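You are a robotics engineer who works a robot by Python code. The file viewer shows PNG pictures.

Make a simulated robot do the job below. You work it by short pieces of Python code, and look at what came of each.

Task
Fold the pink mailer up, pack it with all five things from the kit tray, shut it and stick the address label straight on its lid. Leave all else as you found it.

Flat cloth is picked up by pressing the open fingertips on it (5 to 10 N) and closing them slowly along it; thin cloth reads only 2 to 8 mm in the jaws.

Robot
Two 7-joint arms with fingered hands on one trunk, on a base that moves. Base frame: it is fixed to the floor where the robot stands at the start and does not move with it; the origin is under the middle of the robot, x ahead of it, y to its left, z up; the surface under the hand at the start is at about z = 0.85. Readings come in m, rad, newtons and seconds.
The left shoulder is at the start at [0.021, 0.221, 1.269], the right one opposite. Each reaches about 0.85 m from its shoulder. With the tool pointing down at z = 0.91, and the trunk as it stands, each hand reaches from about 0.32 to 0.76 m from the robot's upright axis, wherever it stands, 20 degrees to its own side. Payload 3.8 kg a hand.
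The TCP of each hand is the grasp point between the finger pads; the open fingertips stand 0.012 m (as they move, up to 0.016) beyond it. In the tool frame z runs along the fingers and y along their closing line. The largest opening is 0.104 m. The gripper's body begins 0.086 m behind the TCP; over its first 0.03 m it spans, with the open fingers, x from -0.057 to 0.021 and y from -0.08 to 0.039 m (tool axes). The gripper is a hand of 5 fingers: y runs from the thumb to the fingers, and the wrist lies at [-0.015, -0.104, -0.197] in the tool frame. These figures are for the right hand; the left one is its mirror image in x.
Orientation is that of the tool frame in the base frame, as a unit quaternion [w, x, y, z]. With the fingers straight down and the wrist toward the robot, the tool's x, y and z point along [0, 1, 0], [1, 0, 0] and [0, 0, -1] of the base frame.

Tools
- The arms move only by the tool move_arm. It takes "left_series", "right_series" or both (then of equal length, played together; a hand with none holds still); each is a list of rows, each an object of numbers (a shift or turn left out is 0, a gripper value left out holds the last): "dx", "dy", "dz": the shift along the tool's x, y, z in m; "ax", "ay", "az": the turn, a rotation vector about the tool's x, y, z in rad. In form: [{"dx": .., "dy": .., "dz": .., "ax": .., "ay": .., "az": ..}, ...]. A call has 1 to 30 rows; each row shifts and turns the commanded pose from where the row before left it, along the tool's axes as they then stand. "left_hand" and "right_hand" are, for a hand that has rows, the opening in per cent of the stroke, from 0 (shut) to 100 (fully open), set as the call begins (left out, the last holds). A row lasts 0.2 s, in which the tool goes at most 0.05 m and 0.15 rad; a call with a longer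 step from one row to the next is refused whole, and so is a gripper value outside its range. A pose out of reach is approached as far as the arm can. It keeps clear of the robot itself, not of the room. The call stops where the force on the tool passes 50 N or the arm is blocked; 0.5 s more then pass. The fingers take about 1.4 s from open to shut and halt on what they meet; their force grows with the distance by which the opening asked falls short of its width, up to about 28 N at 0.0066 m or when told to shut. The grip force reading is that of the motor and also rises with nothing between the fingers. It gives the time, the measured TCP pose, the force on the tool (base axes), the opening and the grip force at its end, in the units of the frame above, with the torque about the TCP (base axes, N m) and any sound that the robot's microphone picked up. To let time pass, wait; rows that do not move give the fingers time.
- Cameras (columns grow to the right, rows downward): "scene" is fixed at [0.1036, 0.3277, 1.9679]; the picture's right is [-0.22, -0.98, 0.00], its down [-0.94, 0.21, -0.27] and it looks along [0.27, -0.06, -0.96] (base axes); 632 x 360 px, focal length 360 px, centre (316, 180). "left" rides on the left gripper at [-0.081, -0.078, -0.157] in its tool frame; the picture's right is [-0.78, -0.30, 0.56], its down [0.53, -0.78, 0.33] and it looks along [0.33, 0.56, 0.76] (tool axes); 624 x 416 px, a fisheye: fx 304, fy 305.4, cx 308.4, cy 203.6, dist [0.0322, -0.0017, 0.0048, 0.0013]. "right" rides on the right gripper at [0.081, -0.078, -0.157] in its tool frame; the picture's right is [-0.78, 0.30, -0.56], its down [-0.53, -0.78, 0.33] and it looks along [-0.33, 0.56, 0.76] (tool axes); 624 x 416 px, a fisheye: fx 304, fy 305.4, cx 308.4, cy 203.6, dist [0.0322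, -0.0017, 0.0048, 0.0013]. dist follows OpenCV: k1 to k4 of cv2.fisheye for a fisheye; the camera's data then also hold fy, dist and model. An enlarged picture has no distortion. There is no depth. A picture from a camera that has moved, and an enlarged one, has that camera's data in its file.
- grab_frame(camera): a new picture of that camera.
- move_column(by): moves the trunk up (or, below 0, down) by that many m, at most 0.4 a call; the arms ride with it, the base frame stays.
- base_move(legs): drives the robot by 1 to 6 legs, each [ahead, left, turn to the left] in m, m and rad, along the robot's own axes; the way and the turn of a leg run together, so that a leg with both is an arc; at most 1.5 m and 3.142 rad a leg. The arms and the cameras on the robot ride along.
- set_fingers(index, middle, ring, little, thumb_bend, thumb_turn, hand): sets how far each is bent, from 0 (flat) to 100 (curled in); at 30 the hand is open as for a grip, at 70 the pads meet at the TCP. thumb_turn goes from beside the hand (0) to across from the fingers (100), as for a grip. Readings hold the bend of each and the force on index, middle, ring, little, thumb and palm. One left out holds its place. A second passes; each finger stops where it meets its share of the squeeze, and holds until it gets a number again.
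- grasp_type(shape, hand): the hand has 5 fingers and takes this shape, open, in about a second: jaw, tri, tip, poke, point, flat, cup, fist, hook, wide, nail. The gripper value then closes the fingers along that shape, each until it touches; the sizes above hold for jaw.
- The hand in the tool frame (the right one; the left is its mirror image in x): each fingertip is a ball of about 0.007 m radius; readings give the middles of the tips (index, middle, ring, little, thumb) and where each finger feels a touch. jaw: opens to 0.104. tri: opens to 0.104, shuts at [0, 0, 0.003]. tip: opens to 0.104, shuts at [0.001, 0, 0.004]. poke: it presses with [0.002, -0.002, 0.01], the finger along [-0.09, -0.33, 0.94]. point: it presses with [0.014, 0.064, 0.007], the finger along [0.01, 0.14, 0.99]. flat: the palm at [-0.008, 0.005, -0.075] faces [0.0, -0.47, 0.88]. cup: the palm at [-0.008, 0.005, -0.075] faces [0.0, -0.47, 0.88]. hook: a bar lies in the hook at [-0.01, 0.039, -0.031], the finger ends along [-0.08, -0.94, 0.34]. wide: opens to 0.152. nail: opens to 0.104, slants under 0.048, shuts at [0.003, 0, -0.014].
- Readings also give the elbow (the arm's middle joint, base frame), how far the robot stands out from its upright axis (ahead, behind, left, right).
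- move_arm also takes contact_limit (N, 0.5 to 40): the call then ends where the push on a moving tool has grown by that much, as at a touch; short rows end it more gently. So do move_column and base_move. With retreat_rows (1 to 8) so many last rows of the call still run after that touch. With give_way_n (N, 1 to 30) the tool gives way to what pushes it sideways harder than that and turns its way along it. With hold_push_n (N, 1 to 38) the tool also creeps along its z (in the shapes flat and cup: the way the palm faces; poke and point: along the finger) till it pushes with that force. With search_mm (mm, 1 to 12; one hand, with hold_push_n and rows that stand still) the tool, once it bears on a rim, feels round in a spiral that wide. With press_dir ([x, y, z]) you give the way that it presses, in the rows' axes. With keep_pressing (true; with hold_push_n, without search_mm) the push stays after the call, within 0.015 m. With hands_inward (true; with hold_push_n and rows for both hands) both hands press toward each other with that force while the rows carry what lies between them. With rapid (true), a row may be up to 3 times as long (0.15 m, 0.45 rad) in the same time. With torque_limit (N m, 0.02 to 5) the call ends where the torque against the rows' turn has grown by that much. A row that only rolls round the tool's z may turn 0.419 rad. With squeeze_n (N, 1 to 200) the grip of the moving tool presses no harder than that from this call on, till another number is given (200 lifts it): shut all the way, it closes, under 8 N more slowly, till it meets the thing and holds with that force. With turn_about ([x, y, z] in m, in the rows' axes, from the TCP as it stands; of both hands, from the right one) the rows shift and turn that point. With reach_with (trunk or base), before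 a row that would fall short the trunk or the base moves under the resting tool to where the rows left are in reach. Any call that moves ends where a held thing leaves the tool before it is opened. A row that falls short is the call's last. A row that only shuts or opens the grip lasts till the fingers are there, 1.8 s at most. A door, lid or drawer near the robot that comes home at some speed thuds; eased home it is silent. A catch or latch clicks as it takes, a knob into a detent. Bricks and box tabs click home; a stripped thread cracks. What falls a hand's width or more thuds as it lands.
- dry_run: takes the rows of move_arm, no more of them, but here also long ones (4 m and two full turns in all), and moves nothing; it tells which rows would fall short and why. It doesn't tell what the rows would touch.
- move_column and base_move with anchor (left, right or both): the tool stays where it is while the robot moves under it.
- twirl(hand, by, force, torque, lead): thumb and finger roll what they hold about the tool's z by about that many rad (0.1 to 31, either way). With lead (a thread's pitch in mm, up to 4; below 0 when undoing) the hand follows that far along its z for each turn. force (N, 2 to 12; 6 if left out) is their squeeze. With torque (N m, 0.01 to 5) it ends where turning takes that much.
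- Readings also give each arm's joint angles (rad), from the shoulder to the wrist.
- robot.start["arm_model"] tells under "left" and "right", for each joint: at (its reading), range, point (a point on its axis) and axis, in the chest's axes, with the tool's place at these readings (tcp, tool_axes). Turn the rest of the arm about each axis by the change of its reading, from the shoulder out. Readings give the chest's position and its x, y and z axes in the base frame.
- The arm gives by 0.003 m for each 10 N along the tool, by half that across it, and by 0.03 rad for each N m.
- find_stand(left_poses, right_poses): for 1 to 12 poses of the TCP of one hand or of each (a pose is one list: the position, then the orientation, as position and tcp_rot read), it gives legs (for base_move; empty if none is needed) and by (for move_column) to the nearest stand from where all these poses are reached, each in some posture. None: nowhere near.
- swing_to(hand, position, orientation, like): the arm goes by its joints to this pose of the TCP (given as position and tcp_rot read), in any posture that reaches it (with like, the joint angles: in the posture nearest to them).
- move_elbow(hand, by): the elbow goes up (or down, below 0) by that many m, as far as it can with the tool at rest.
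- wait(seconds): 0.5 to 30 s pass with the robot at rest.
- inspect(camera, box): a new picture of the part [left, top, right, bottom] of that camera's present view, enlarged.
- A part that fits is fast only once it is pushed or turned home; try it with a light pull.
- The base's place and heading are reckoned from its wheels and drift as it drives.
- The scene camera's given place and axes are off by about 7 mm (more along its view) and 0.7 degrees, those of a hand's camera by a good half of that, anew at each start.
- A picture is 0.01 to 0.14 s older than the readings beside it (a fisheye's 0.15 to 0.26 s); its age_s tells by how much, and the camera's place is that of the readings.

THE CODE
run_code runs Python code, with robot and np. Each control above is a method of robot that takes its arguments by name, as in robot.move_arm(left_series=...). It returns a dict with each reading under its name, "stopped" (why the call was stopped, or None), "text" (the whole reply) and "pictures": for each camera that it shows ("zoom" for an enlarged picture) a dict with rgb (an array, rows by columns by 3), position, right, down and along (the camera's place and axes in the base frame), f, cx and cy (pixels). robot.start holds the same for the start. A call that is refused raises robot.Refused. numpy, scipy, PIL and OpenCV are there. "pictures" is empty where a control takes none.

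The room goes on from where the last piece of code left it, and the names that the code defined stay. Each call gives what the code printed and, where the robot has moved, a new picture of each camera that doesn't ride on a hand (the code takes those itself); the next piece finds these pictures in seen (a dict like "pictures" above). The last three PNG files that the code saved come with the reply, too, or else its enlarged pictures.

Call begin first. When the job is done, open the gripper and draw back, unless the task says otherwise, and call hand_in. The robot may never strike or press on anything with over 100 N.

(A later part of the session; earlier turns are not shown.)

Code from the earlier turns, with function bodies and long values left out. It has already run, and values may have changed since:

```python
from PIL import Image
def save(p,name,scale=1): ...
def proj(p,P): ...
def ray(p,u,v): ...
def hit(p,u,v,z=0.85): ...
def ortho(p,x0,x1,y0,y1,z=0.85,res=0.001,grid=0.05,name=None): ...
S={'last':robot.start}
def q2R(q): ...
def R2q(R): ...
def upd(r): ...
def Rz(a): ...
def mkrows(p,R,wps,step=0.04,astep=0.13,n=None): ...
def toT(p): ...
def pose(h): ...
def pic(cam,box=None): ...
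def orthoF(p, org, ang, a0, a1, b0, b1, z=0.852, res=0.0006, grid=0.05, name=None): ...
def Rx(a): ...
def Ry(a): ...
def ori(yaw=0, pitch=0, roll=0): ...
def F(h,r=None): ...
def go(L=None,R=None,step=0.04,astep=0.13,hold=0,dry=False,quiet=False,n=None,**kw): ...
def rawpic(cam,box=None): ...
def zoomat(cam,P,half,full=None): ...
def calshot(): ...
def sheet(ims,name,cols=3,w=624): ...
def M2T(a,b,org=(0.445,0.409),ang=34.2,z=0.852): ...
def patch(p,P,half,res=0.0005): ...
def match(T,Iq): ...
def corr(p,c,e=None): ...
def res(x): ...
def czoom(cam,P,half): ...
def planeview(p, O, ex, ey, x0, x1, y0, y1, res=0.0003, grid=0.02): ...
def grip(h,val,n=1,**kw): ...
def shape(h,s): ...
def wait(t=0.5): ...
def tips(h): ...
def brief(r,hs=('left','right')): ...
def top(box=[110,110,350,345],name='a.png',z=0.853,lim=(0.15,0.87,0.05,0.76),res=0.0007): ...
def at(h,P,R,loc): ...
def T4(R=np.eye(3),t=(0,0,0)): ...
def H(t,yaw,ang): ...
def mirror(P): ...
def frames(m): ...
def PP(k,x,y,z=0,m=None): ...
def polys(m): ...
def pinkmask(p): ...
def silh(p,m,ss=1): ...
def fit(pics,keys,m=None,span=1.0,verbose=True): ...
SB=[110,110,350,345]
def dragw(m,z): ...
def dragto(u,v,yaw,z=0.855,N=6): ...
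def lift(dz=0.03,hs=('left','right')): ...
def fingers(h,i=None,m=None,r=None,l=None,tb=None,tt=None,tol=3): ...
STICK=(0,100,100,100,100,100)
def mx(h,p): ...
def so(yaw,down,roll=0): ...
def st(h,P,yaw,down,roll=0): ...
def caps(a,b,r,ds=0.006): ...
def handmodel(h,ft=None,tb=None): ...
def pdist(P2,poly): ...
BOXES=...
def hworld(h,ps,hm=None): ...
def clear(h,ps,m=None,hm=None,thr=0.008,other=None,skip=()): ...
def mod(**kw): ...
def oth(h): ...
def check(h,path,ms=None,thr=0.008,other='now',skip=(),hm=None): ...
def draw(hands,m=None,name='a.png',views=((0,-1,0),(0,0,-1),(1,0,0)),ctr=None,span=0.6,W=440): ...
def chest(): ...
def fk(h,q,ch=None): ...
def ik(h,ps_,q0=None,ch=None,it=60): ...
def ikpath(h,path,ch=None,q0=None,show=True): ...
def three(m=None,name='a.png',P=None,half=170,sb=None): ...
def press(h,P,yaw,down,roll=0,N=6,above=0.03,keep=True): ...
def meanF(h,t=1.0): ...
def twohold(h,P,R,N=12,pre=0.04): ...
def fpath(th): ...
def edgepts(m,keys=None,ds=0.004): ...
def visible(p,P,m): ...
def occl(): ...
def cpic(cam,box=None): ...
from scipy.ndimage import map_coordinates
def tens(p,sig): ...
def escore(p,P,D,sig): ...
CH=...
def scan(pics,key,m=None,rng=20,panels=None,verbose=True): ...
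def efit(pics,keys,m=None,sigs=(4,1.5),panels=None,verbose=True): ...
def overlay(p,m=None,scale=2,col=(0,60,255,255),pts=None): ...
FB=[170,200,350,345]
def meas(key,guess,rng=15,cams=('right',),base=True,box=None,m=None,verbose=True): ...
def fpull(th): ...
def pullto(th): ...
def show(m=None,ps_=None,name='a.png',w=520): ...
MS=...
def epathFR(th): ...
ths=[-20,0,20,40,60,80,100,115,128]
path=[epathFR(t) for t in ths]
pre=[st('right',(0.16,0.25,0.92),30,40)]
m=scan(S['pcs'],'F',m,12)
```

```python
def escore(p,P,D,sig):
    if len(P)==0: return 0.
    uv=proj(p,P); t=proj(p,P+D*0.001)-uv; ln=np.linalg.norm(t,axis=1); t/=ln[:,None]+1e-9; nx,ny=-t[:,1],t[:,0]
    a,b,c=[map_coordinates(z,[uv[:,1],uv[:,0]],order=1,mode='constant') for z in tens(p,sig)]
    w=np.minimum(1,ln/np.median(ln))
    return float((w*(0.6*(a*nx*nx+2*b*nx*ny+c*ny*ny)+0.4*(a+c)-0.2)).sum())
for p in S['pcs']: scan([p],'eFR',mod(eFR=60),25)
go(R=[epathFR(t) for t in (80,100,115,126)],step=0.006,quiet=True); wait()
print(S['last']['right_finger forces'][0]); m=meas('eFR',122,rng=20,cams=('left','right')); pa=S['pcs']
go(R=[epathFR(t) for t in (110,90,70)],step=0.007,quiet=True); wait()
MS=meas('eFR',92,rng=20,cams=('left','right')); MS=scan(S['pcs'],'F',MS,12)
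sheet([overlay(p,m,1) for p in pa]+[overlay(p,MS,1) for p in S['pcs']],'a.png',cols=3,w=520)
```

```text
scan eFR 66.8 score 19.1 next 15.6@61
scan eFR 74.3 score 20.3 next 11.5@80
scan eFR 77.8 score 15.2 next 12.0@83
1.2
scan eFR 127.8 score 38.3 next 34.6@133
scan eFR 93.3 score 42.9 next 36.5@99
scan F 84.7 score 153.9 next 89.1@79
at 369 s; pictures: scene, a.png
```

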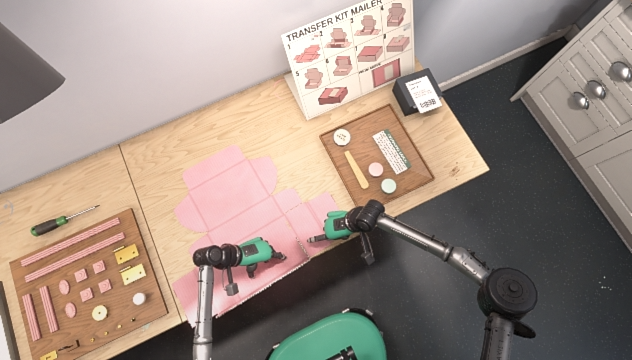

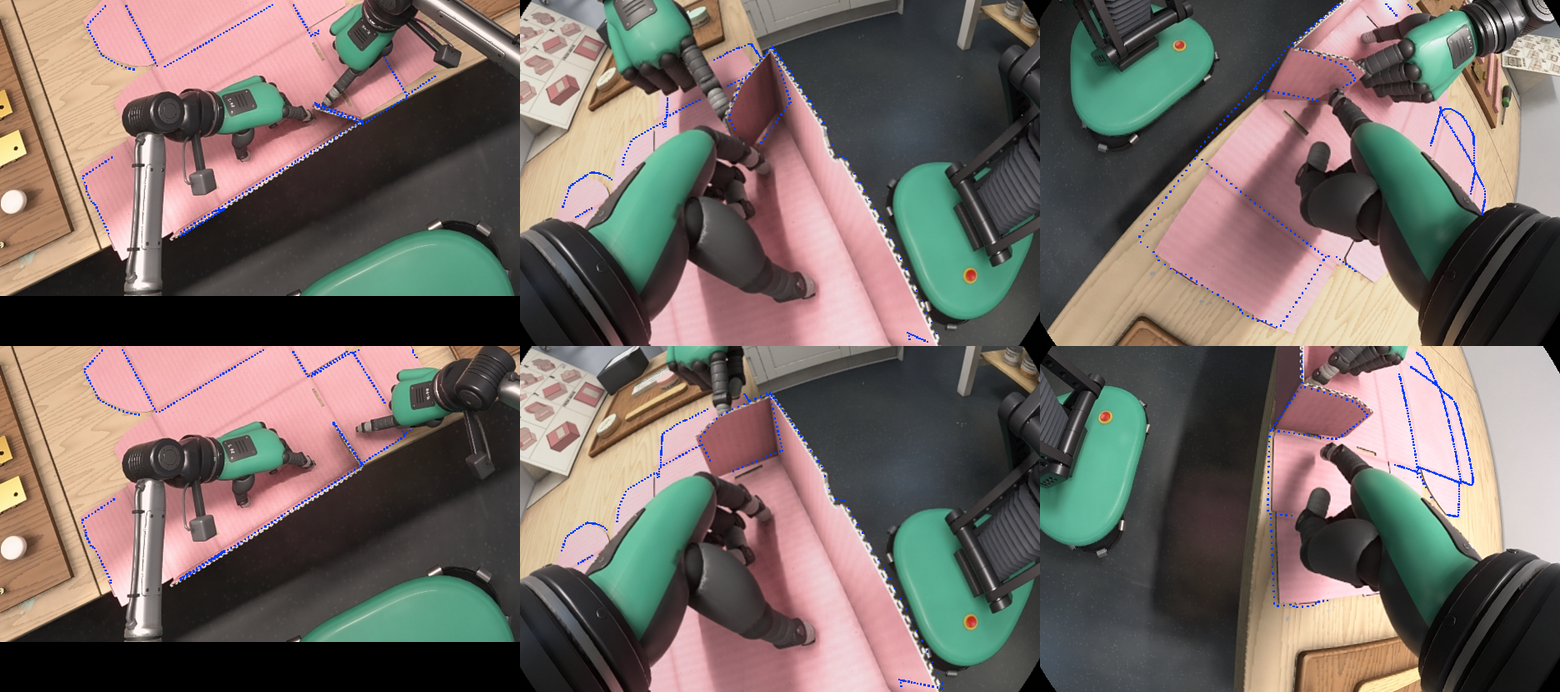

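```python
S['w']=0.0
def escore(p,P,D,sig):
    if len(P)==0: return 0.
    uv=proj(p,P); t=proj(p,P+D*0.001)-uv; ln=np.linalg.norm(t,axis=1); t/=ln[:,None]+1e-9; nx,ny=-t[:,1],t[:,0]
    a,b,c=[map_coordinates(z,[uv[:,1],uv[:,0]],order=1,mode='constant') for z in tens(p,sig)]
    w=np.minimum(1,ln/np.median(ln)); nn=(a*nx*nx+2*b*nx*ny+c*ny*ny)
    if S['w']==0: return float((w*(nn-0.3*(a+c))).sum())
    return float((w*(0.7*nn+0.3*(a+c)-0.2)).sum())
FLAT=['lid','dL','dR','T','eBL','eBR','SL','SR','IL','IR']
def basefit(p,m=None,panels=None,verbose=True):
    S['w']=0; m=efit([p] if isinstance(p,dict) else p,['u','v','yaw'],m,panels=panels or FLAT,verbose=verbose); S['w']=1; return m
def meas(key,guess,rng=15,cams=('left','right'),base=True,box=None,m=None,verbose=True):
    pcs=[cpic('scene',box or FB)]+[cpic(c) for c in cams]; m=dict(m or MS); m[key]=guess
    if base: m=basefit(cpic('scene',SB),m,verbose=False)
    S['w']=1; m=scan(pcs,key,m,rng,verbose=verbose); S['pcs']=pcs
    return m
go(R=st('right',(0.27,0.22,0.97),60,55),quiet=True); wait()
MS=basefit(cpic('scene',SB),mod(u=0.3113,v=0.4055,yaw=6.2))
pcs=[cpic('scene',[255,215,335,295]),czoom('left',PP('eFR',0.03,-0.03),70),czoom('right',PP('eFR',0.03,-0.03),100)]
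MS=scan(pcs,'F',MS,10); MS=scan(pcs,'eFR',MS,15); show(MS,pcs)
```

```text
efit {'u': 0.3126, 'v': 0.4061, 'yaw': 6.0} score 201/523
scan F 83.4 score 92.7 next 48.0@78
scan eFR 93.4 score 41.5 next 16.0@99
at 373 s; pictures: scene, a.png
```

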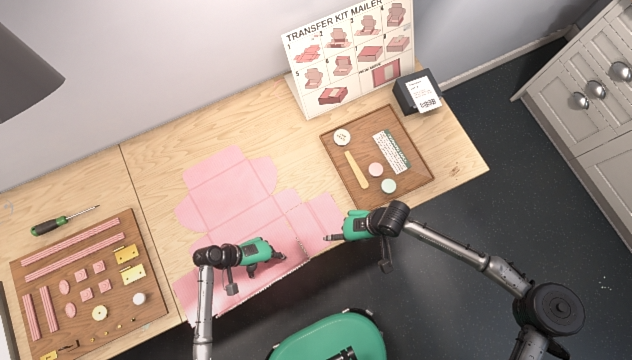

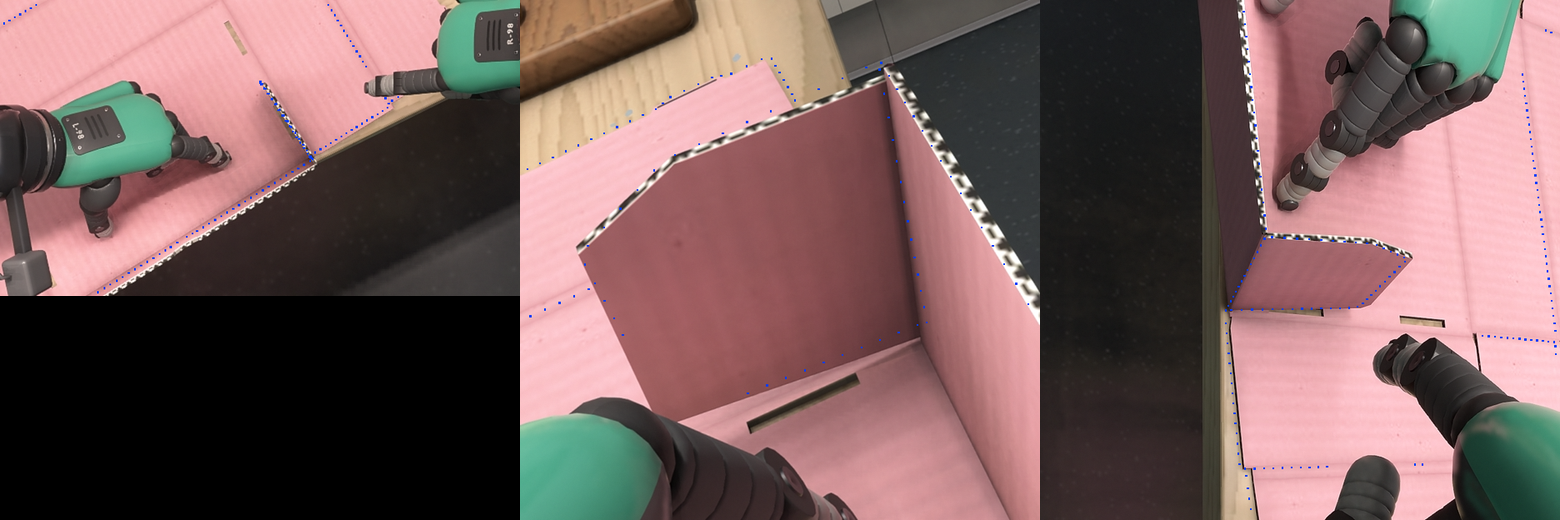

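```python
def tostick(h):
    fingers(h,0,100,100,100,40,70); r=fingers(h,*STICK); r=wait(0.5); print(h,r[h+'_fingertips'][0],r[h+'_fingertips'][4])
def totip(h,op=100):
    shape(h,'tip'); grip(h,op); r=wait(1.5); print(h,r[h+'_fingertips'][0],r[h+'_fingertips'][4])
p,R=pose('left'); go(L=[(p+[0.003,0,0.03],None),(p+[0.02,0.02,0.11],None),st('left',(0.28,0.60,0.98),-45,55)],step=0.02)
tostick('left'); go(R=((0.30,0.25,1.0),ori(80,0,10)),quiet=True); totip('right')
MS=basefit(cpic('scene',SB))
RhR=ori(90+MS['yaw'],0,20)
hp=at('right',PP('base',-0.03,-0.01,0.008),RhR,[0,0,0.002])
check('right',[hp,(hp[0]+[0,0,0.04],RhR),(hp[0]+[0,0,0.09],RhR)],[mod(eFL=125)]*3,skip=('base','table'))
go(R=[(hp[0]+[0,0,0.10],RhR),hp],dry=True)
def epathFL(th): return st('left',PP('eFL',0.052,0.028,-0.0085,mod(eFL=th)),MS['yaw']-np.interp(th,[0,90,130],[15,75,100]),52)
ths=[-20,0,20,40,60,80,100,115,128]
path=[epathFL(t) for t in ths]
pre=[st('left',(0.16,0.58,0.97),-25,45)]
check('left',pre+path,[MS]+[mod(eFL=max(t,0)) for t in ths],skip=('I3',),other=hworld('right',hp))
t=go(L=pre+path,dry=True)
```

```text
t=379.5  L p=[0.2185 0.6811 0.9775] F=[-0.5 -0.2  0.3] gap=0.0909 ff=[0.0, 0.1, 0.0, 0.0, 0.0, 0.1] |  
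    left err mm [ 0.6  2.3 -6.3] deg 0.4
left [-0.01, 0.0975, -0.0251] [-0.0117, 0.0363, -0.0339]
right [0.0001, 0.0583, 0.0016] [0.0007, -0.0601, 0.002]
efit {'u': 0.3123, 'v': 0.4049, 'yaw': 6.2} score 215/573
DRY every row is in reach
  2 {'eFL:I2': 6}
  3 {'eFL:I2': 6}
  4 {'eFL:I2': 7}
  5 {'eFL:I2': 8}
DRY left hand would fall short: row 4 (row 4: joint 4 at its end (1 is at the shoulder); short by 0.02 m and 0.052 rad; another posture of the arm reaches the last pose; with reach_with the robot looks for a place from which the rows are in reach)
at 391 s; pictures: scene, 530_zoom.png
```

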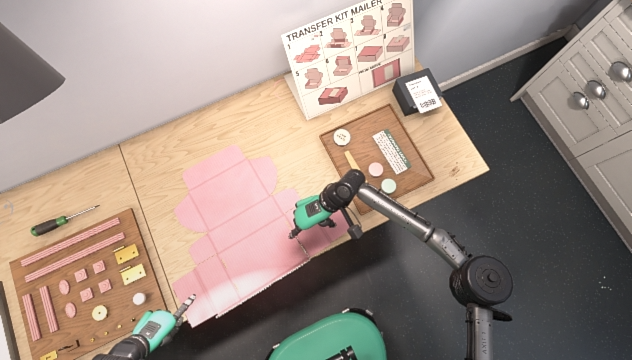

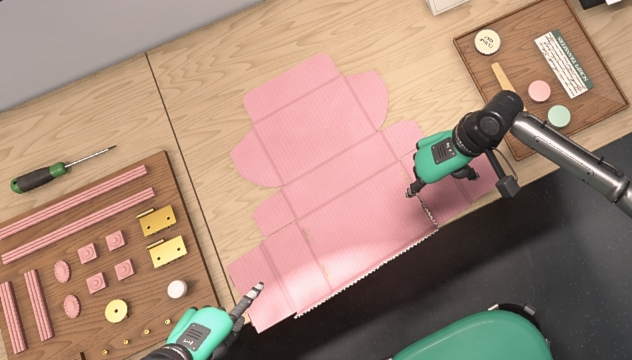

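```python
go(R=(hp[0]+[0,0,0.10],RhR),quiet=True)
twohold('right',PP('base',-0.03,-0.01,0.001),RhR,10)
def epathFL(th): return st('left',PP('eFL',0.052,0.028,-0.0085,mod(eFL=th)),MS['yaw']-np.interp(th,[0,90,130],[25,75,100]),np.interp(th,[-20,40],[42,52]))
path=[epathFL(t) for t in ths]
pre=[st('left',(0.175,0.60,0.95),-45,35)]
check('left',pre+path,[MS]+[mod(eFL=max(t,0)) for t in ths],skip=('I3','I2'))
t=go(L=pre+path,dry=True)
if 'every' in t:
    go(L=pre+path[:1],step=0.03,quiet=True)
    go(L=[epathFL(t) for t in (0,20,40,60,80,100,115,126)],step=0.006,quiet=True); wait()
    print(S['last']['left_finger forces'][0]); m=meas('eFL',122,rng=20,base=False); pa=S['pcs']
    go(L=[epathFL(t) for t in (110,90,70)],step=0.007,quiet=True); wait()
    MS=meas('eFL',92,rng=20,base=False); MS=scan(S['pcs'],'F',MS,12); MS=scan(S['pcs'],'eFL',MS,12)
    show()
```

```text
t=397.1  R p=[0.2834 0.3923 0.862 ] F=[-0.6  0.4  2.7] gap=0.1028 ff=[0.9, 0.0, 0.1, 0.1, 0.7, 0.1] | STOP: stopped in row 4 (right hand): the force on the tool changed by as much as was asked; the commanded pose now l {'right_touch': [[-0.0021, 0.0586, 0.007], None, None, None, [-0.0018, -0.0604, 0.0077]]}
    right err mm [-1.1 -0.5 11.4] deg 0.4
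t=399.0  R p=[0.2842 0.3927 0.86  ] F=[-0.3 -0.9  9. ] gap=0.1021 ff=[4.4, 0.1, 0.0, 0.0, 5.4, 0.1] |  {'left_mean force': [-0.18, 0.0, -0.01], 'right_mean force': [0.12, 0.38, 8.53], 'right_still pressing with': 10, 'right_touch': [[-0.0015, 0.0604, 0.0074], None, None, None, [-0.0022, -0.0616, 0.007]]}
tips [[0.2775 0.4519 0.8581]
 [0.2893 0.3333 0.8593]]
DRY every row is in reach
0.8
scan eFL 140.3 score 41.0 next 30.5@135
scan eFL 91.8 score 57.2 next 39.9@97
scan F 80.9 score 143.8 next 89.1@86
scan eFL 91.2 score 49.9 next 37.9@97
at 415 s; pictures: scene, a.png
```

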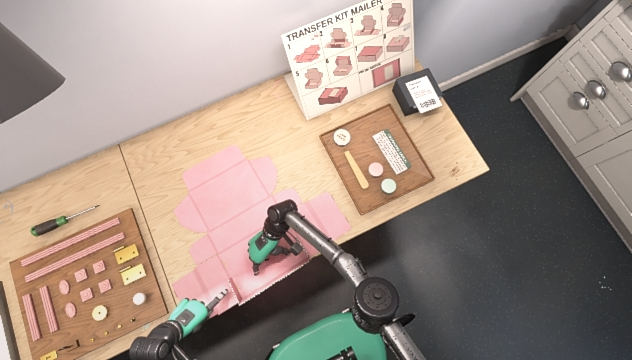

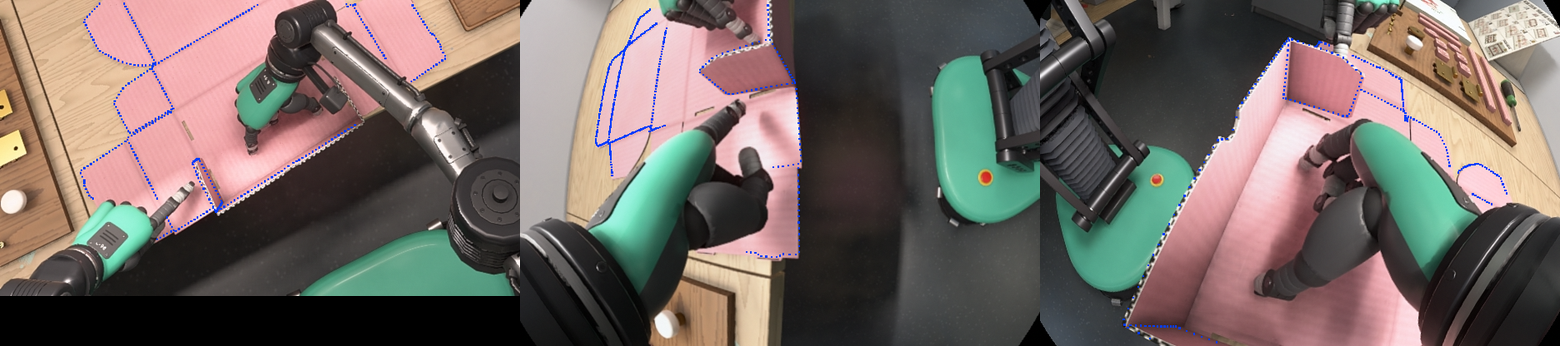

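```python
def blank(): Image.new('RGB',(8,8)).save('a.png')
p,R=pose('left'); go(L=[(p+[0,0.005,0.04],None),(p+[0,0.02,0.11],None)],step=0.02,quiet=True)
p,R=pose('right'); go(R=[(p+[0.003,0,0.03],None),(p+[0.02,-0.02,0.12],None),st('right',(0.36,0.02,1.05),20,45)],step=0.025,quiet=True)
tostick('right')
go(L=((0.24,0.50,1.02),ori(0)),quiet=True); shape('left','jaw'); grip('left',45); r=wait(1.5); print(r['left_fingertips'])
MS=basefit(cpic('scene',SB)); MS=meas('F',84,base=False)
def mclear(m):
    P=np.concatenate([np.concatenate([np.linspace(Q[i],Q[(i+1)%len(Q)],8) for i in range(len(Q))]) for Q in polys(m).values()]); out={}
    for k,(lo,hi) in BOXES.items():
        if k=='table': continue
        d=np.linalg.norm(np.maximum(0,np.maximum(np.array(lo)-P,P-np.array(hi))),axis=1).min()
        if d<0.04: out[k]=round(d*1000)
    return out,round(P[:,0].min(),3)
WAY=[(0.312,0.405,6),(0.31,0.405,-12),(0.305,0.42,-30),(0.30,0.455,-50),(0.29,0.50,-72)]
for u,v,y in WAY: print(mclear(mod(u=u,v=v,yaw=y)))
blank()
```

```text
right [0.012, 0.0963, -0.0248] [0.0115, 0.0361, -0.0344]
[[-0.0058, 0.0302, 0.0041], [0.0105, 0.0296, 0.0041], [0.027, 0.0313, 0.0013], [0.0429, 0.0331, -0.0129], [0.0005, -0.0316, 0.0025]]
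efit {'u': 0.312, 'v': 0.4051, 'yaw': 6.3} score 244/638
scan F 79.7 score 195.1 next 130.2@85
({'trayL': 31}, np.float64(0.211))
({'trayL': 30, 'trayK': 39}, np.float64(0.185))
({'trayL': 25}, np.float64(0.108))
({'trayL': 32, 'trayK': 30}, np.float64(0.046))
({'trayK': 38}, np.float64(0.009))
at 437 s; pictures: scene, a.png
```

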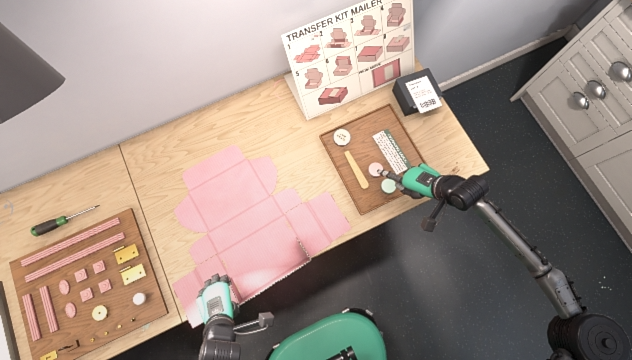

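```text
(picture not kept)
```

```python
def Tb(m): return frames(m)['base']
def relpose(h,m=None):
    p,R=pose(h); return np.linalg.inv(Tb(m or MS))@T4(R,p)
def carry(h,rel,m,dz=0):
    T=Tb(m)@rel; return (T[:3,3]+[0,0,dz],T[:3,:3])
Pg=PP('F',0.04,-0.03,0,mod(F=84)); Rg=ori(MS['yaw'],5)
w=[(Pg+[-0.005,0,0.07],Rg),(Pg,Rg)]
check('left',w); t=go(L=w,dry=True)
go(L=w,step=0.02)
r=grip('left',0,squeeze_n=14); r=wait(0.8); brief(r,['left']); print(r['left_fingertips'])
rel=relpose('left')
w=[carry('left',rel,mod(u=u,v=v,yaw=y)) for u,v,y in WAY[1:]]
t=go(L=w,dry=True)
go(L=w[:2],step=0.01,astep=0.05)
MS.update(u=0.305,v=0.42,yaw=-30,F=85)
p=cpic('scene',SB); MS=fit([p],['u','v','yaw'],span=2); MS=basefit(p); overlay(p,MS,1.5).save('a.png')
```

```text
DRY every row is in reach
t=439.2  L p=[0.2268 0.427  0.8913] F=[-0.3 -0.2 -0.5] gap=0.0462 ff=[0.1, 0.2, 0.1, 0.0, 0.1, 0.0] |  
t=442.1  L p=[0.2268 0.4268 0.8911] F=[0.4 0.1 0.1] gap=0.0000 ff=[8.1, 3.3, 0.0, 2.1, 13.5, 0.0] |  {'left_mean force': [-0.06, -0.19, -0.12], 'left_touch': [[-0.0064, 0.0006, 0.0055], [0.0115, -0.0007, 0.003], None, [0.0425, -0.0014, -0.0119], [0.0006, -0.0041, 0.0024]], 'right_mean force': [0.1, -0.31, -0.09]}
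[[-0.0072, 0.0038, 0.0035], [0.0105, 0.0047, 0.0033], [0.027, 0.0064, -0.0015], [0.0428, 0.0018, -0.0117], [0.0003, -0.0087, 0.0028]]
DRY every row is in reach
t=445.3  L p=[0.2499 0.4861 0.892 ] F=[-1.1 -0.6  2.8] gap=0.0000 ff=[11.6, 2.2, 0.0, 2.3, 16.2, 0.0] |  {'left_touch': [[-0.011, -0.0009, 0.0037], [0.0094, -0.0021, 0.0035], None, [0.0426, -0.0028, -0.0123], [-0.002, -0.0044, 0.0034]]}
fit {'u': 0.2958, 'v': 0.4183, 'yaw': -27.8} cost 6280
efit {'u': 0.2973, 'v': 0.4186, 'yaw': -27.8} score 263/691
at 445 s; pictures: scene, a.png
```

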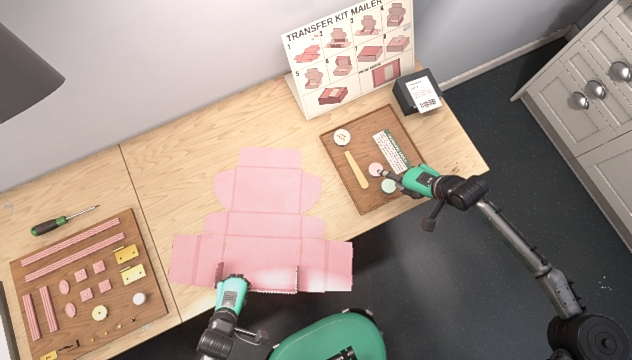

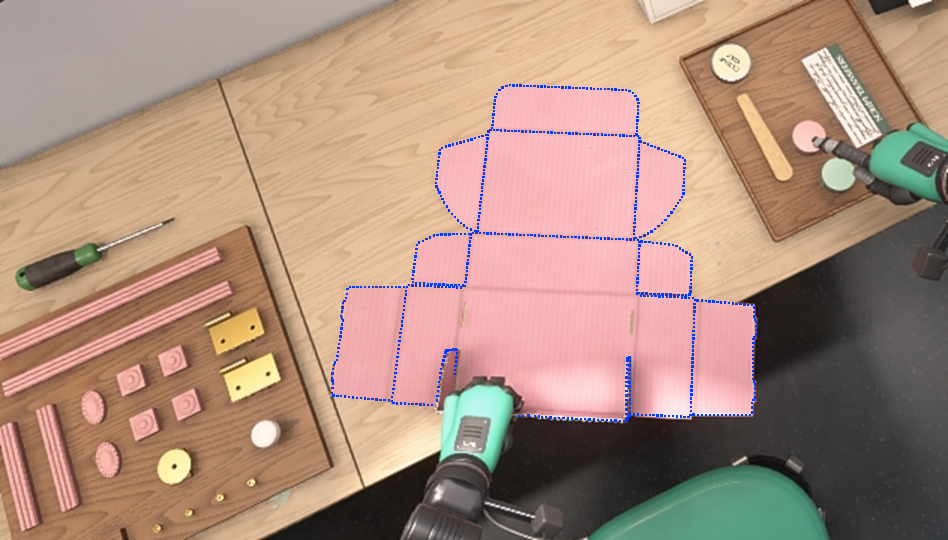

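```python
rel=relpose('left')
w=[carry('left',rel,mod(u=u,v=v,yaw=y),0.003) for u,v,y in WAY[2:]]
go(L=w,step=0.01,astep=0.05,hold=2)
MS.update(u=0.29,v=0.50,yaw=-72)
SB=[110,110,380,358]
p=cpic('scene',SB); MS=fit([p],['u','v','yaw'],span=2); MS=basefit(p); overlay(p,MS,1.5).save('a.png')
```

```text
t=449.2  L p=[0.3051 0.5828 0.8906] F=[-0.5  0.4 -0.7] gap=0.0000 ff=[10.8, 2.7, 0.1, 0.4, 14.1, 0.0] |  {'left_mean force': [0.18, 0.16, -0.35], 'left_touch': [[-0.008, 0.0003, 0.0033], [0.0116, -0.0003, 0.0035], None, [0.0413, -0.0023, -0.0132], [0.0002, -0.0038, 0.0029]], 'right_mean force': [0.16, -0.3, -0.06]}
    left err mm [ 2.1  1.4 -4.4] deg 0.4
fit {'u': 0.2933, 'v': 0.4966, 'yaw': -71.3} cost 5759
efit {'u': 0.2951, 'v': 0.4976, 'yaw': -71.6} score 256/672
at 449 s; pictures: scene, a.png
```

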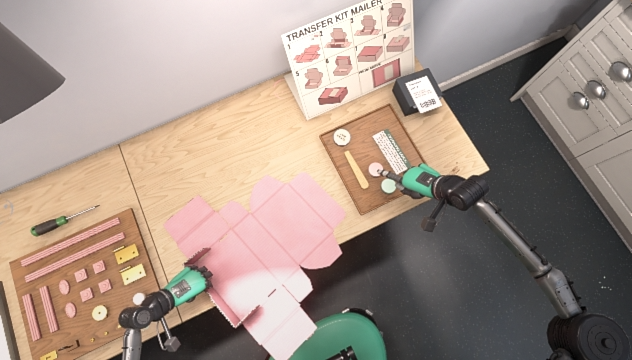

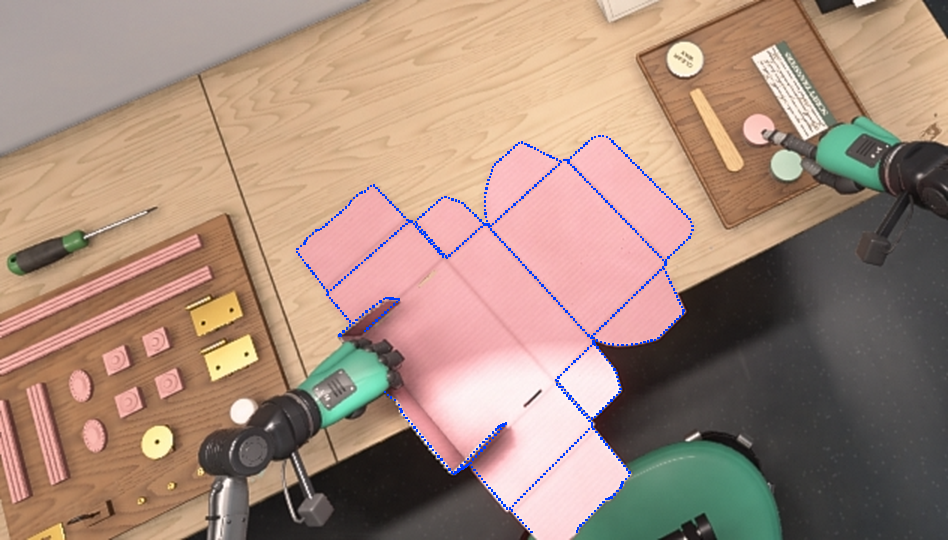

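```python
grip('left',45); wait(0.8)
p,R=pose('left'); go(L=(p+[0,0,0.10],None),step=0.02,quiet=True)
shape('left','flat'); r=wait(2.0); print(r['left_fingertips'])
MS=basefit(cpic('scene',SB)); FB=[170,190,380,358]; MS=meas('F',84,base=False,cams=('left',))
FTL=np.array(r['left_fingertips'][1])
holdR=so(MS['yaw'],45); hp=at('left',PP('base',0.042,-0.01,0.008),holdR,FTL)
check('left',[hp]*3,[mod(B=b,lid=8) for b in (90,115,124)],skip=('base','table'),other=None,thr=0.015)
def bpath(th):
    m=mod(B=th,lid=np.interp(th,[0,20],[0,4])); y=np.interp(th,[0,8,30],[-0.145,-0.14,-0.085]); x=np.interp(th,[0,30],[0.05,0.04])
    return st('right',PP('lid',x,y,-0.0085,m),np.interp(th,[0,45,90,125],[25,35,48,52]),np.interp(th,[0,30,90,125],[-20,-15,10,30]))
ths=[-10,0,8,16,30,45,60,75,90,105,120,128]
path=[bpath(t) for t in ths]
pre=[st('right',(0.13,0.14,0.93),35,5),st('right',(0.13,0.24,0.825),28,-20)]
check('right',pre+path,[MS]*2+[mod(B=max(t,0),lid=np.interp(t,[0,20],[0,4])) for t in ths],other=hworld('left',hp),skip=('I3',))
go(R=pre+path,dry=True); go(L=[(hp[0]+[0,0,0.06],holdR),hp],dry=True)
draw([hworld('left',hp),hworld('right',path[1]),hworld('right',path[-1])],mod(B=122,lid=5),span=0.8,views=((0.95,0.32,0),(0,0,-1),(-0.32,0.95,0)))
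```

```text
[[-0.0102, 0.0957, -0.0247], [0.0113, 0.106, -0.0192], [0.032, 0.098, -0.0241], [0.0544, 0.0749, -0.0359], [-0.0399, 0.0557, -0.0471]]
efit {'u': 0.2947, 'v': 0.498, 'yaw': -71.6} score 254/666
scan F 83.5 score 110.3 next 80.2@69
  0 {'F:palm': 15, 'F:T1': 4}
  1 {'F:palm': 15, 'F:T1': 4}
  2 {'F:palm': 15, 'F:T1': 4, 'lid:wrist': 13, 'T:wrist': -15}
  3 {'dR:I2': 2}
  4 {'dR:I2': 2}
  5 {'dR:I1': 8, 'dR:I2': 2}
  6 {'lid:I2': 2, 'dR:I2': 4, 'table:L1': -6, 'table:R1': -9, 'table:L2': -4, 'table:R2': -8, 'table:M1': -7, 'table:T3': 4, 'table:T2': 7, 'table:M2': -6}
  7 {'lid:I2': 3, 'dR:I2': 4}
  8 {'lid:I2': 4, 'dR:I2': 6}
  9 {'lid:I2': 5, 'dR:I2': 8}
  10 {'lid:I2': 8}
DRY every row is in reach
DRY every row is in reach
at 456 s; pictures: scene, a.png
```

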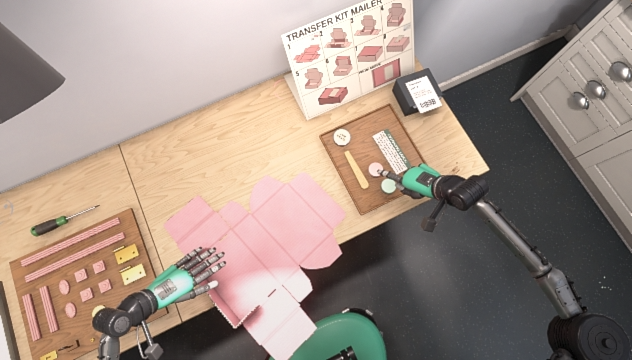

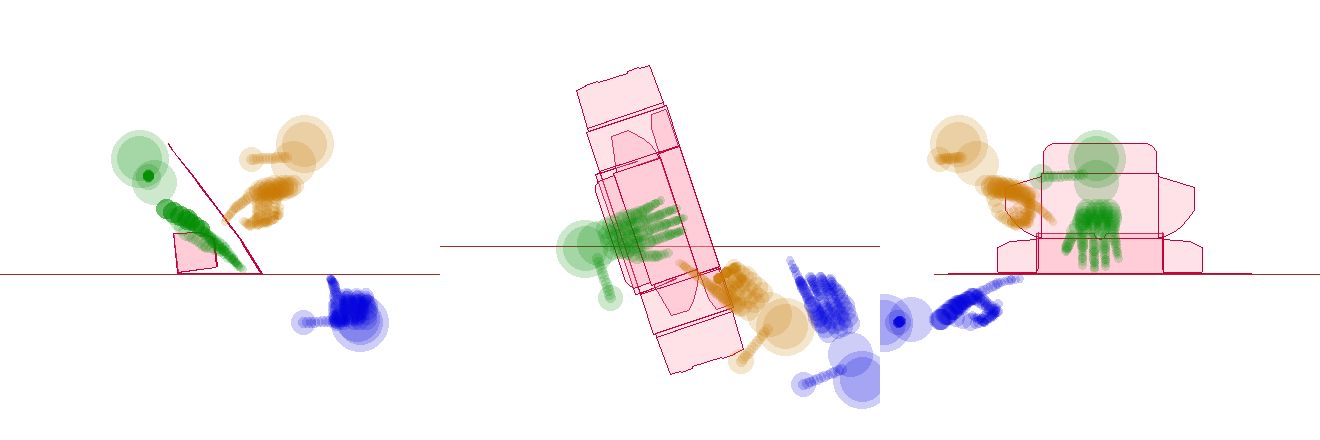

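```python
def bpath(th):
    m=mod(B=th,lid=np.interp(th,[0,20],[0,4])); y=np.interp(th,[0,8,30,60],[-0.145,-0.14,-0.118,-0.08]); x=np.interp(th,[0,30],[0.05,0.04])
    return st('right',PP('lid',x,y,-0.0085,m),np.interp(th,[0,45,90,125],[25,35,48,52]),np.interp(th,[0,30,90,125],[-20,-15,10,30]))
path=[bpath(t) for t in ths]
check('right',path,[mod(B=max(t,0),lid=np.interp(t,[0,20],[0,4])) for t in ths],other=hworld('left',hp),skip=('I3','I2'))
def press(h,P,R,loc,N=6,above=0.03,keep=True):
    P=np.array(P,float); K=h[0].upper()
    go(**{K:[at(h,P+[0,0,above+0.007],R,loc),at(h,P+[0,0,0.013],R,loc)]},step=0.025,quiet=True)
    import io,contextlib
    with contextlib.redirect_stdout(io.StringIO()):
        r=go(**{K:at(h,P+[0,0,-0.008],R,loc)},step=0.004,contact_limit=min(N,3),quiet=True)
    r=upd(robot.move_arm(**{h+'_series':[{'dx':0}]*8},hold_push_n=N,press_dir=[float(a) for a in R.T@[0,0,-1]],keep_pressing=keep)); brief(r,[h])
    return r
press('left',PP('base',0.042,-0.01,0.001),holdR,FTL,N=9,above=0.06)
go(R=pre+path[:1],step=0.04,quiet=True)
for th in (4,12,22,35):
    go(R=bpath(th),step=0.006,quiet=True)
    f=meanF('right',0.6); print(th,np.round(f,2),S['last']['right_finger forces'][0],np.round(tips('right')[0],4),'L',S['last']['left_finger forces'])
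m=meas('B',28,base=False); show(m)
```

```text
t=461.3  L p=[0.2548 0.5521 0.8465] F=[-0.9  0.5  7.7] gap=0.0961 ff=[0.0, 7.7, 0.0, 0.1, 0.0, 0.1] |  {'left_mean force': [-1.28, 1.45, 5.5], 'left_still pressing with': 9, 'left_touch': [None, [0.0106, 0.1075, -0.0157], None, None, None], 'right_mean force': [0.12, 0.15, 0.01]}
4 [ 0.3  -0.13 -1.04] 0.8 [0.2185 0.2647 0.8535] L [0.1, 9.6, 0.0, 0.0, 0.0, 0.0]
12 [ 0.96 -0.7  -2.06] 2.4 [0.226  0.2718 0.877 ] L [0.0, 9.2, 0.0, 0.0, 0.0, 0.0]
22 [ 0.08 -0.67 -2.3 ] 2.2 [0.2356 0.2757 0.8926] L [0.0, 10.3, 0.0, 0.0, 0.1, 0.0]
35 [-0.1  -1.07 -2.12] 2.1 [0.2478 0.2918 0.9105] L [0.0, 9.0, 0.1, 0.0, 0.1, 0.0]
scan B 31.5 score 120.8 next 80.6@37
at 475 s; pictures: scene, a.png
```

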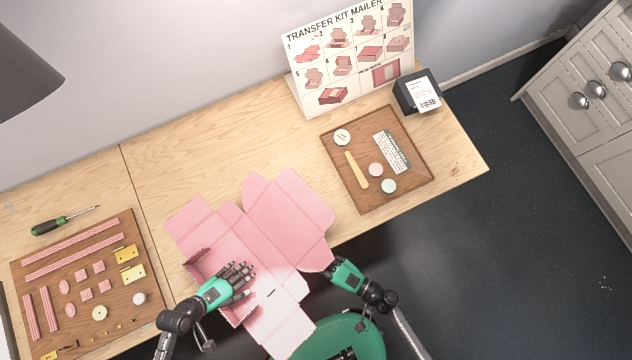

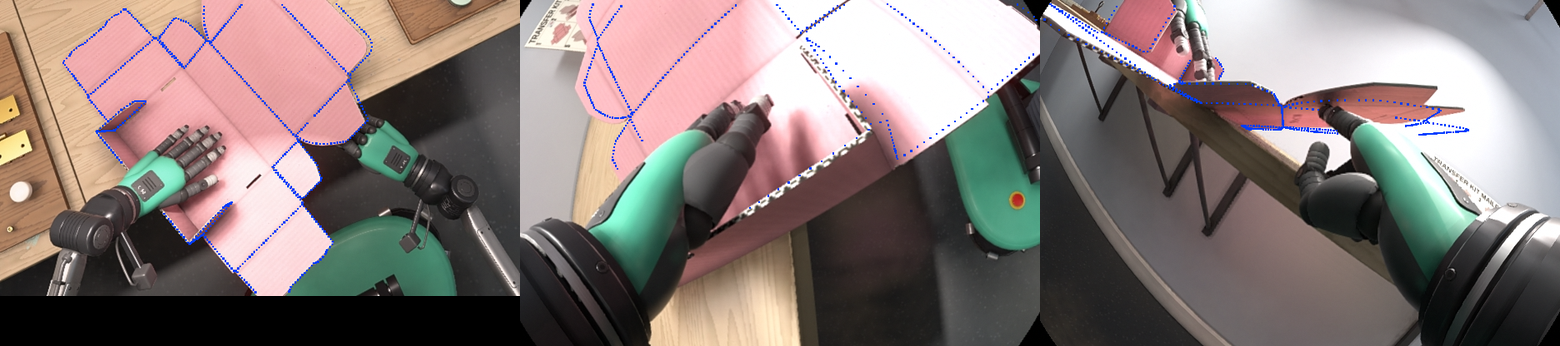

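```python
for th in (50,70,90,112):
    go(R=[bpath(th-8),bpath(th)],step=0.007,quiet=True)
    f=meanF('right',0.5); print(th,np.round(f,2),S['last']['right_finger forces'][0],'L',S['last']['left_finger forces'])
CH['B']=['B','eBL','eBR']
m=meas('B',108,base=False); m=scan(S['pcs'],'lid',m,15); pa=S['pcs']
go(R=[bpath(t) for t in (100,88,76,64)],step=0.008,quiet=True); wait()
MS=meas('B',78,rng=18,base=False); MS=scan(S['pcs'],'lid',MS,15)
sheet([overlay(p,m,1) for p in pa]+[overlay(p,MS,1) for p in S['pcs']],'a.png',cols=3,w=520)
```

```text
50 [-1.39 -2.13 -1.7 ] 3.3 L [0.1, 9.0, 0.0, 0.0, 0.0, 0.1]
70 [ 0.25 -1.58 -0.35] 2.1 L [0.0, 9.4, 0.0, 0.0, 0.1, 0.0]
90 [ 0.16 -1.75 -0.63] 1.2 L [0.0, 9.0, 0.0, 0.0, 0.1, 0.1]
112 [ 0.74 -1.82  0.26] 1.4 L [0.1, 7.9, 0.0, 0.0, 0.0, 0.0]
scan B 117.5 score 76.2 next 58.7@112
scan lid -2.7 score 97.4 next 9.6@15
scan B 72.1 score 87.9 next 85.0@88
scan lid -0.9 score 164.5 next 52.2@15
at 489 s; pictures: scene, a.png
```

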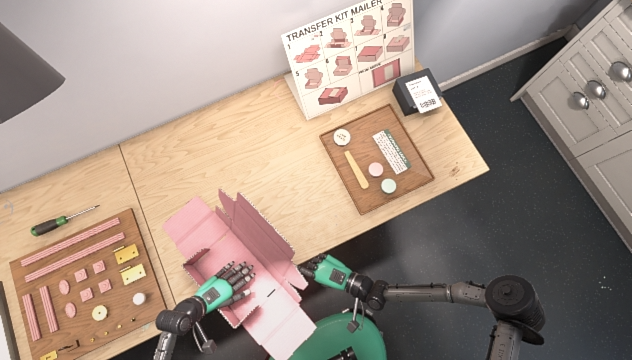

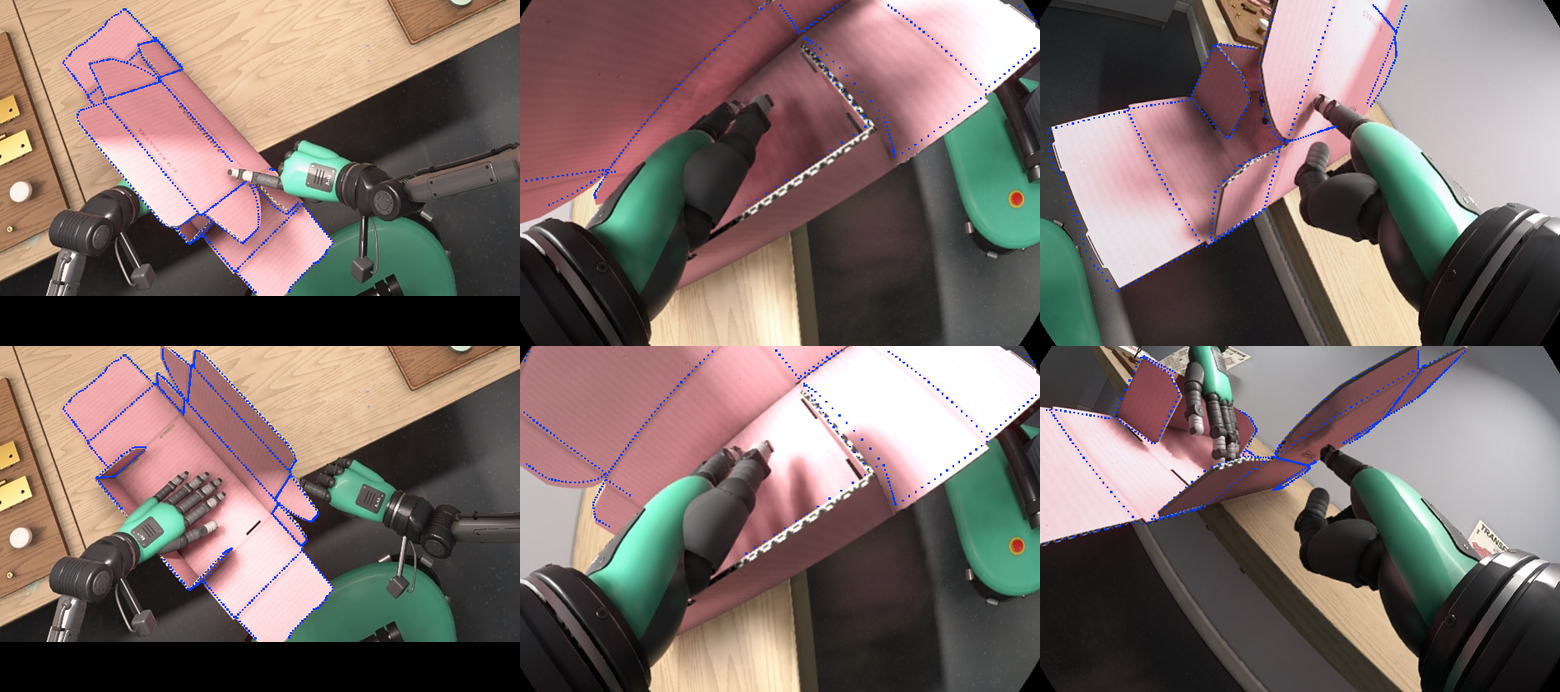

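```python
print(S['last']['right_finger forces'])
go(R=bpath(52),step=0.008,quiet=True); wait()
MS=meas('B',72,rng=10,base=False); MS=scan(S['pcs'],'lid',MS,8)
holdR2=so(MS['yaw'],40); hp=at('left',PP('SL',0.045,-0.035,0.008),holdR2,FTL); print(PP('SL',0.045,-0.035,0.008),PP('base',0.035,0.163))
check('left',[hp]*3,[mod(B=b,lid=4) for b in (100,125,135)],skip=('base','table','SL'),other=None,thr=0.015)
p,R=pose('left')
w=[(p+[-0.01,0.03,0.07],R),(hp[0]+[-0.01,0.03,0.08],holdR2),hp]
check('left',w); go(L=w,dry=True)
def bpath(th):
    m=mod(B=th,lid=0); y=np.interp(th,[60,90],[-0.08,-0.04])
    return st('right',PP('lid',0.04,y,-0.0085,m),np.interp(th,[0,45,90,125],[25,35,55,60]),np.interp(th,[0,30,90,125,140],[-20,-15,10,35,42]))
ths=[60,75,90,105,120,130,138]
check('right',[bpath(t) for t in ths],[mod(B=t,lid=0) for t in ths],other=hworld('left',hp),skip=('I3','I2'))
go(R=[bpath(t) for t in ths],dry=True); blank()
```

```text
[0.0, 0.0, 0.0, 0.1, 0.1, 0.0]
scan B 72.2 score 81.6 next 49.6@67
scan lid -0.9 score 150.6 next 18.4@5
[0.4607 0.5164 0.86  ] [0.4604 0.5163 0.852 ]
  0 {'F:palm': 15, 'F:T2': 7, 'F:T1': 0, 'eFL:palm': 13, 'eFL:T2': -11, 'eFL:T1': -5, 'eFL:T3': -8, 'rL:R3': 8, 'IL:R3': 13}
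  1 {'F:palm': 15, 'F:T2': 7, 'F:T1': 0, 'eFL:palm': 13, 'eFL:T2': -11, 'eFL:T1': -5, 'eFL:T3': -8, 'rL:R3': 8, 'IL:R3': 13}
  2 {'F:palm': 15, 'F:T2': 7, 'F:T1': 0, 'eFL:palm': 13, 'eFL:T2': -11, 'eFL:T1': -5, 'eFL:T3': -8, 'eBL:M3': 15, 'eBL:I2': 14, 'T:cam': 10, 'dL:palm': 14, 'dL:I1': 13, 'dL:I2': 14, 'rL:R3': 8, 'IL:R3': 13}
  2 {'F:T2': 7, 'F:T1': 0, 'eFL:T2': -11, 'eFL:T1': -5, 'eFL:T3': -8, 'SL:R3': 5, 'SL:I3': 6, 'SL:M3': 1, 'table:R3': 7, 'table:I3': 8, 'table:M3': 3}
DRY left hand would fall short: row 9, 10 (row 9: the arm is stretched; short by 0.02 m and 0.0 rad; the last pose is in reach with the trunk moved by -0.15 m; with reach_with the robot looks for a place from which the rows are in reach)
DRY every row is in reach
at 491 s; pictures: scene, a.png
```

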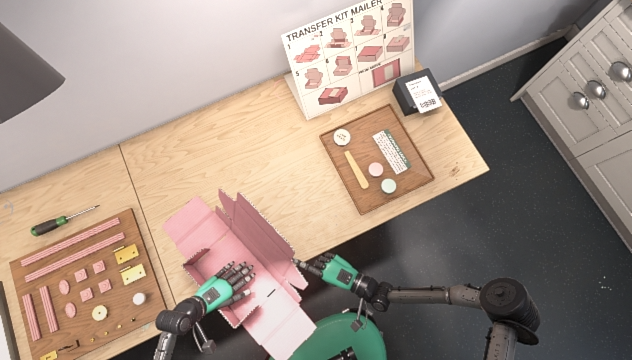

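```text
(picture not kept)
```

```python
p,R=pose('left'); go(L=[(p+[-0.003,0.01,0.03],None),(p+[-0.02,0.07,0.12],None)],step=0.02,quiet=True)
shape('left','jaw'); grip('left',45); r=wait(1.5)
MS=basefit(cpic('scene',SB),panels=['SL','IL','SR','IR','lid','dL','dR','T']); MS=meas('F',84,base=False,cams=('left',))
Pg=PP('F',0.042,-0.03,0,mod(F=83)); Rg=ori(MS['yaw'],12)
w=[(Pg-Rg[:,2]*0.07,Rg),(Pg,Rg)]
check('left',w); check('left',w[1:]*2,[mod(B=125,F=83),mod(B=134,F=83)],thr=0.015); t=go(L=w,dry=True)
go(L=w,step=0.02)
r=grip('left',0,squeeze_n=14); r=wait(0.8); brief(r,['left']); blank()
```

```text
efit {'u': 0.2914, 'v': 0.5073, 'yaw': -71.5} score 166/571
scan F 82.2 score 101.5 next 66.1@88
  1 {'lid:R1': 11, 'lid:palm': 8, 'lid:R2': 14, 'lid:M1': 9, 'lid:I1': 10, 'lid:M2': 13}
DRY every row is in reach
t=498.9  L p=[0.295  0.5947 0.895 ] F=[ 0.2  0.1 -0.6] gap=0.0471 ff=[0.0, 0.0, 0.0, 0.0, 0.1, 0.1] |  
t=501.8  L p=[0.2951 0.5947 0.8952] F=[ 0.  -0.4  0.2] gap=0.0000 ff=[6.6, 5.0, 1.0, 0.0, 12.5, 0.0] |  {'left_mean force': [-0.02, 0.11, -0.16], 'left_touch': [[-0.0065, -0.0001, 0.003], [0.0101, -0.003, 0.0039], [0.0269, -0.0055, -0.0009], None, [0.0006, -0.0046, 0.0032]], 'right_mean force': [-0.07, -0.04, -0.26]}
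at 502 s; pictures: scene, a.png
```

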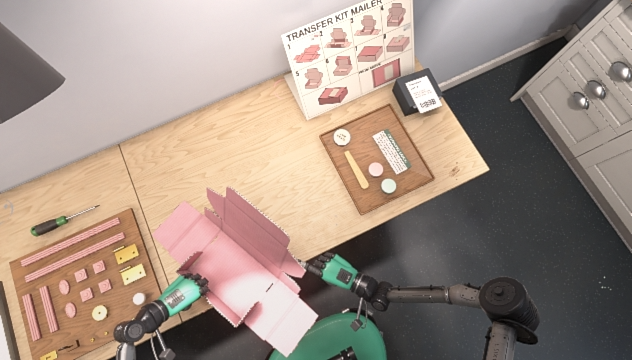

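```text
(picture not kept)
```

```python
BP=['SL','IL','SR','IR']
MS=basefit([cpic('scene',SB),cpic('right')],panels=BP+['lid','dL','dR','T'])
def bfold(th):
    global MS
    go(R=[bpath(t) for t in np.linspace(70,th,6)],step=0.007,quiet=True); wait()
    print('force',S['last']['right_finger forces'][0],F('left'))
    m=meas('B',th,base=False,cams=('right',)); m=scan(S['pcs'],'lid',m,10); pa=S['pcs']
    go(R=[bpath(t) for t in np.linspace(th,68,6)[1:]],step=0.006,quiet=True); wait()
    MS=meas('B',th-42,rng=14,base=False); MS=scan(S['pcs'],'lid',MS,8)
    sheet([overlay(p,m,1) for p in pa]+[overlay(S['pcs'][2],MS,1)],'a.png',cols=3,w=520)
bfold(127)
```

```text
efit {'u': 0.3063, 'v': 0.5025, 'yaw': -65.1} score 232/1032
force 1.3 [-1.3979  1.0469  0.5   ]
scan B 142.0 score 32.7 next 16.4@136
scan lid -10.9 score 40.7 next 13.8@-5
scan B 74.8 score 69.2 next 63.8@93
scan lid 7.1 score -36.5 next -44.2@1
at 514 s; pictures: scene, a.png
```

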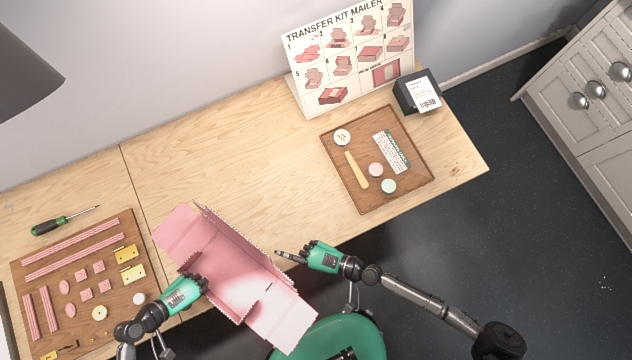

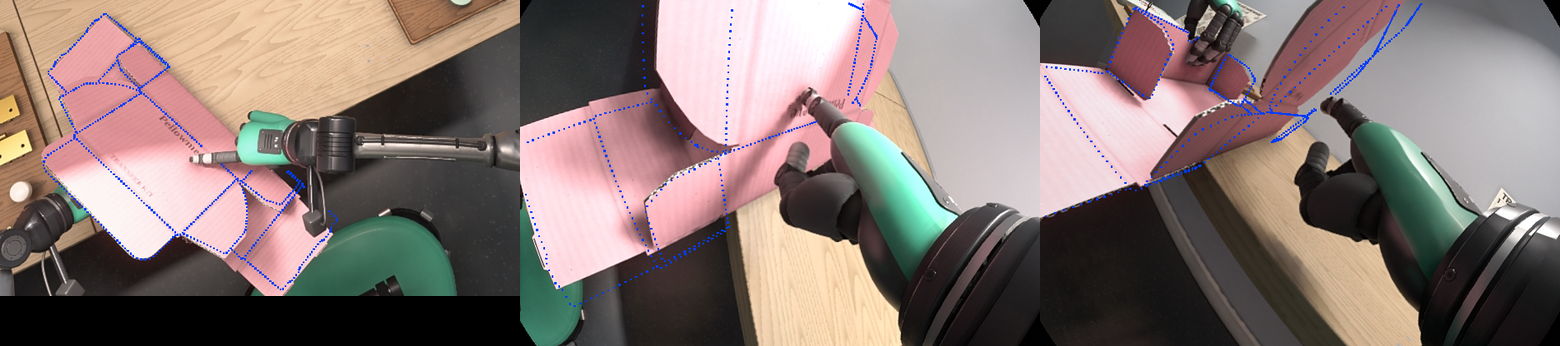

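```python
go(R=st('right',(0.25,0.20,0.99),50,20),quiet=True); wait()
pcs=[cpic('scene',[140,180,340,358]),cpic('left'),cpic('right')]
m=mod(B=88,lid=-1); m=fit(pcs[:1],['u','v','yaw'],m,span=2); m=basefit(pcs,m,panels=BP)
CH['B']=['B','eBL','eBR','lid','dL','dR','T']
m=scan(pcs,'B',m,15); m=scan(pcs,'F',m,12)
MS=efit(pcs,['u','v','yaw','B','lid','F'],m,sigs=(2.5,1.5)); show(MS,pcs)
```

```text
fit {'u': 0.3068, 'v': 0.5007, 'yaw': -59.6} cost 7738
efit {'u': 0.3039, 'v': 0.5133, 'yaw': -62.3} score 221/646
scan B 82.1 score 226.0 next 107.7@88
scan F 87.4 score 112.5 next 83.6@93
efit {'u': 0.3052, 'v': 0.5139, 'yaw': -62.3, 'B': 80.6, 'lid': 1.8, 'F': 87.8} score 591/2008
at 516 s; pictures: scene, a.png
```

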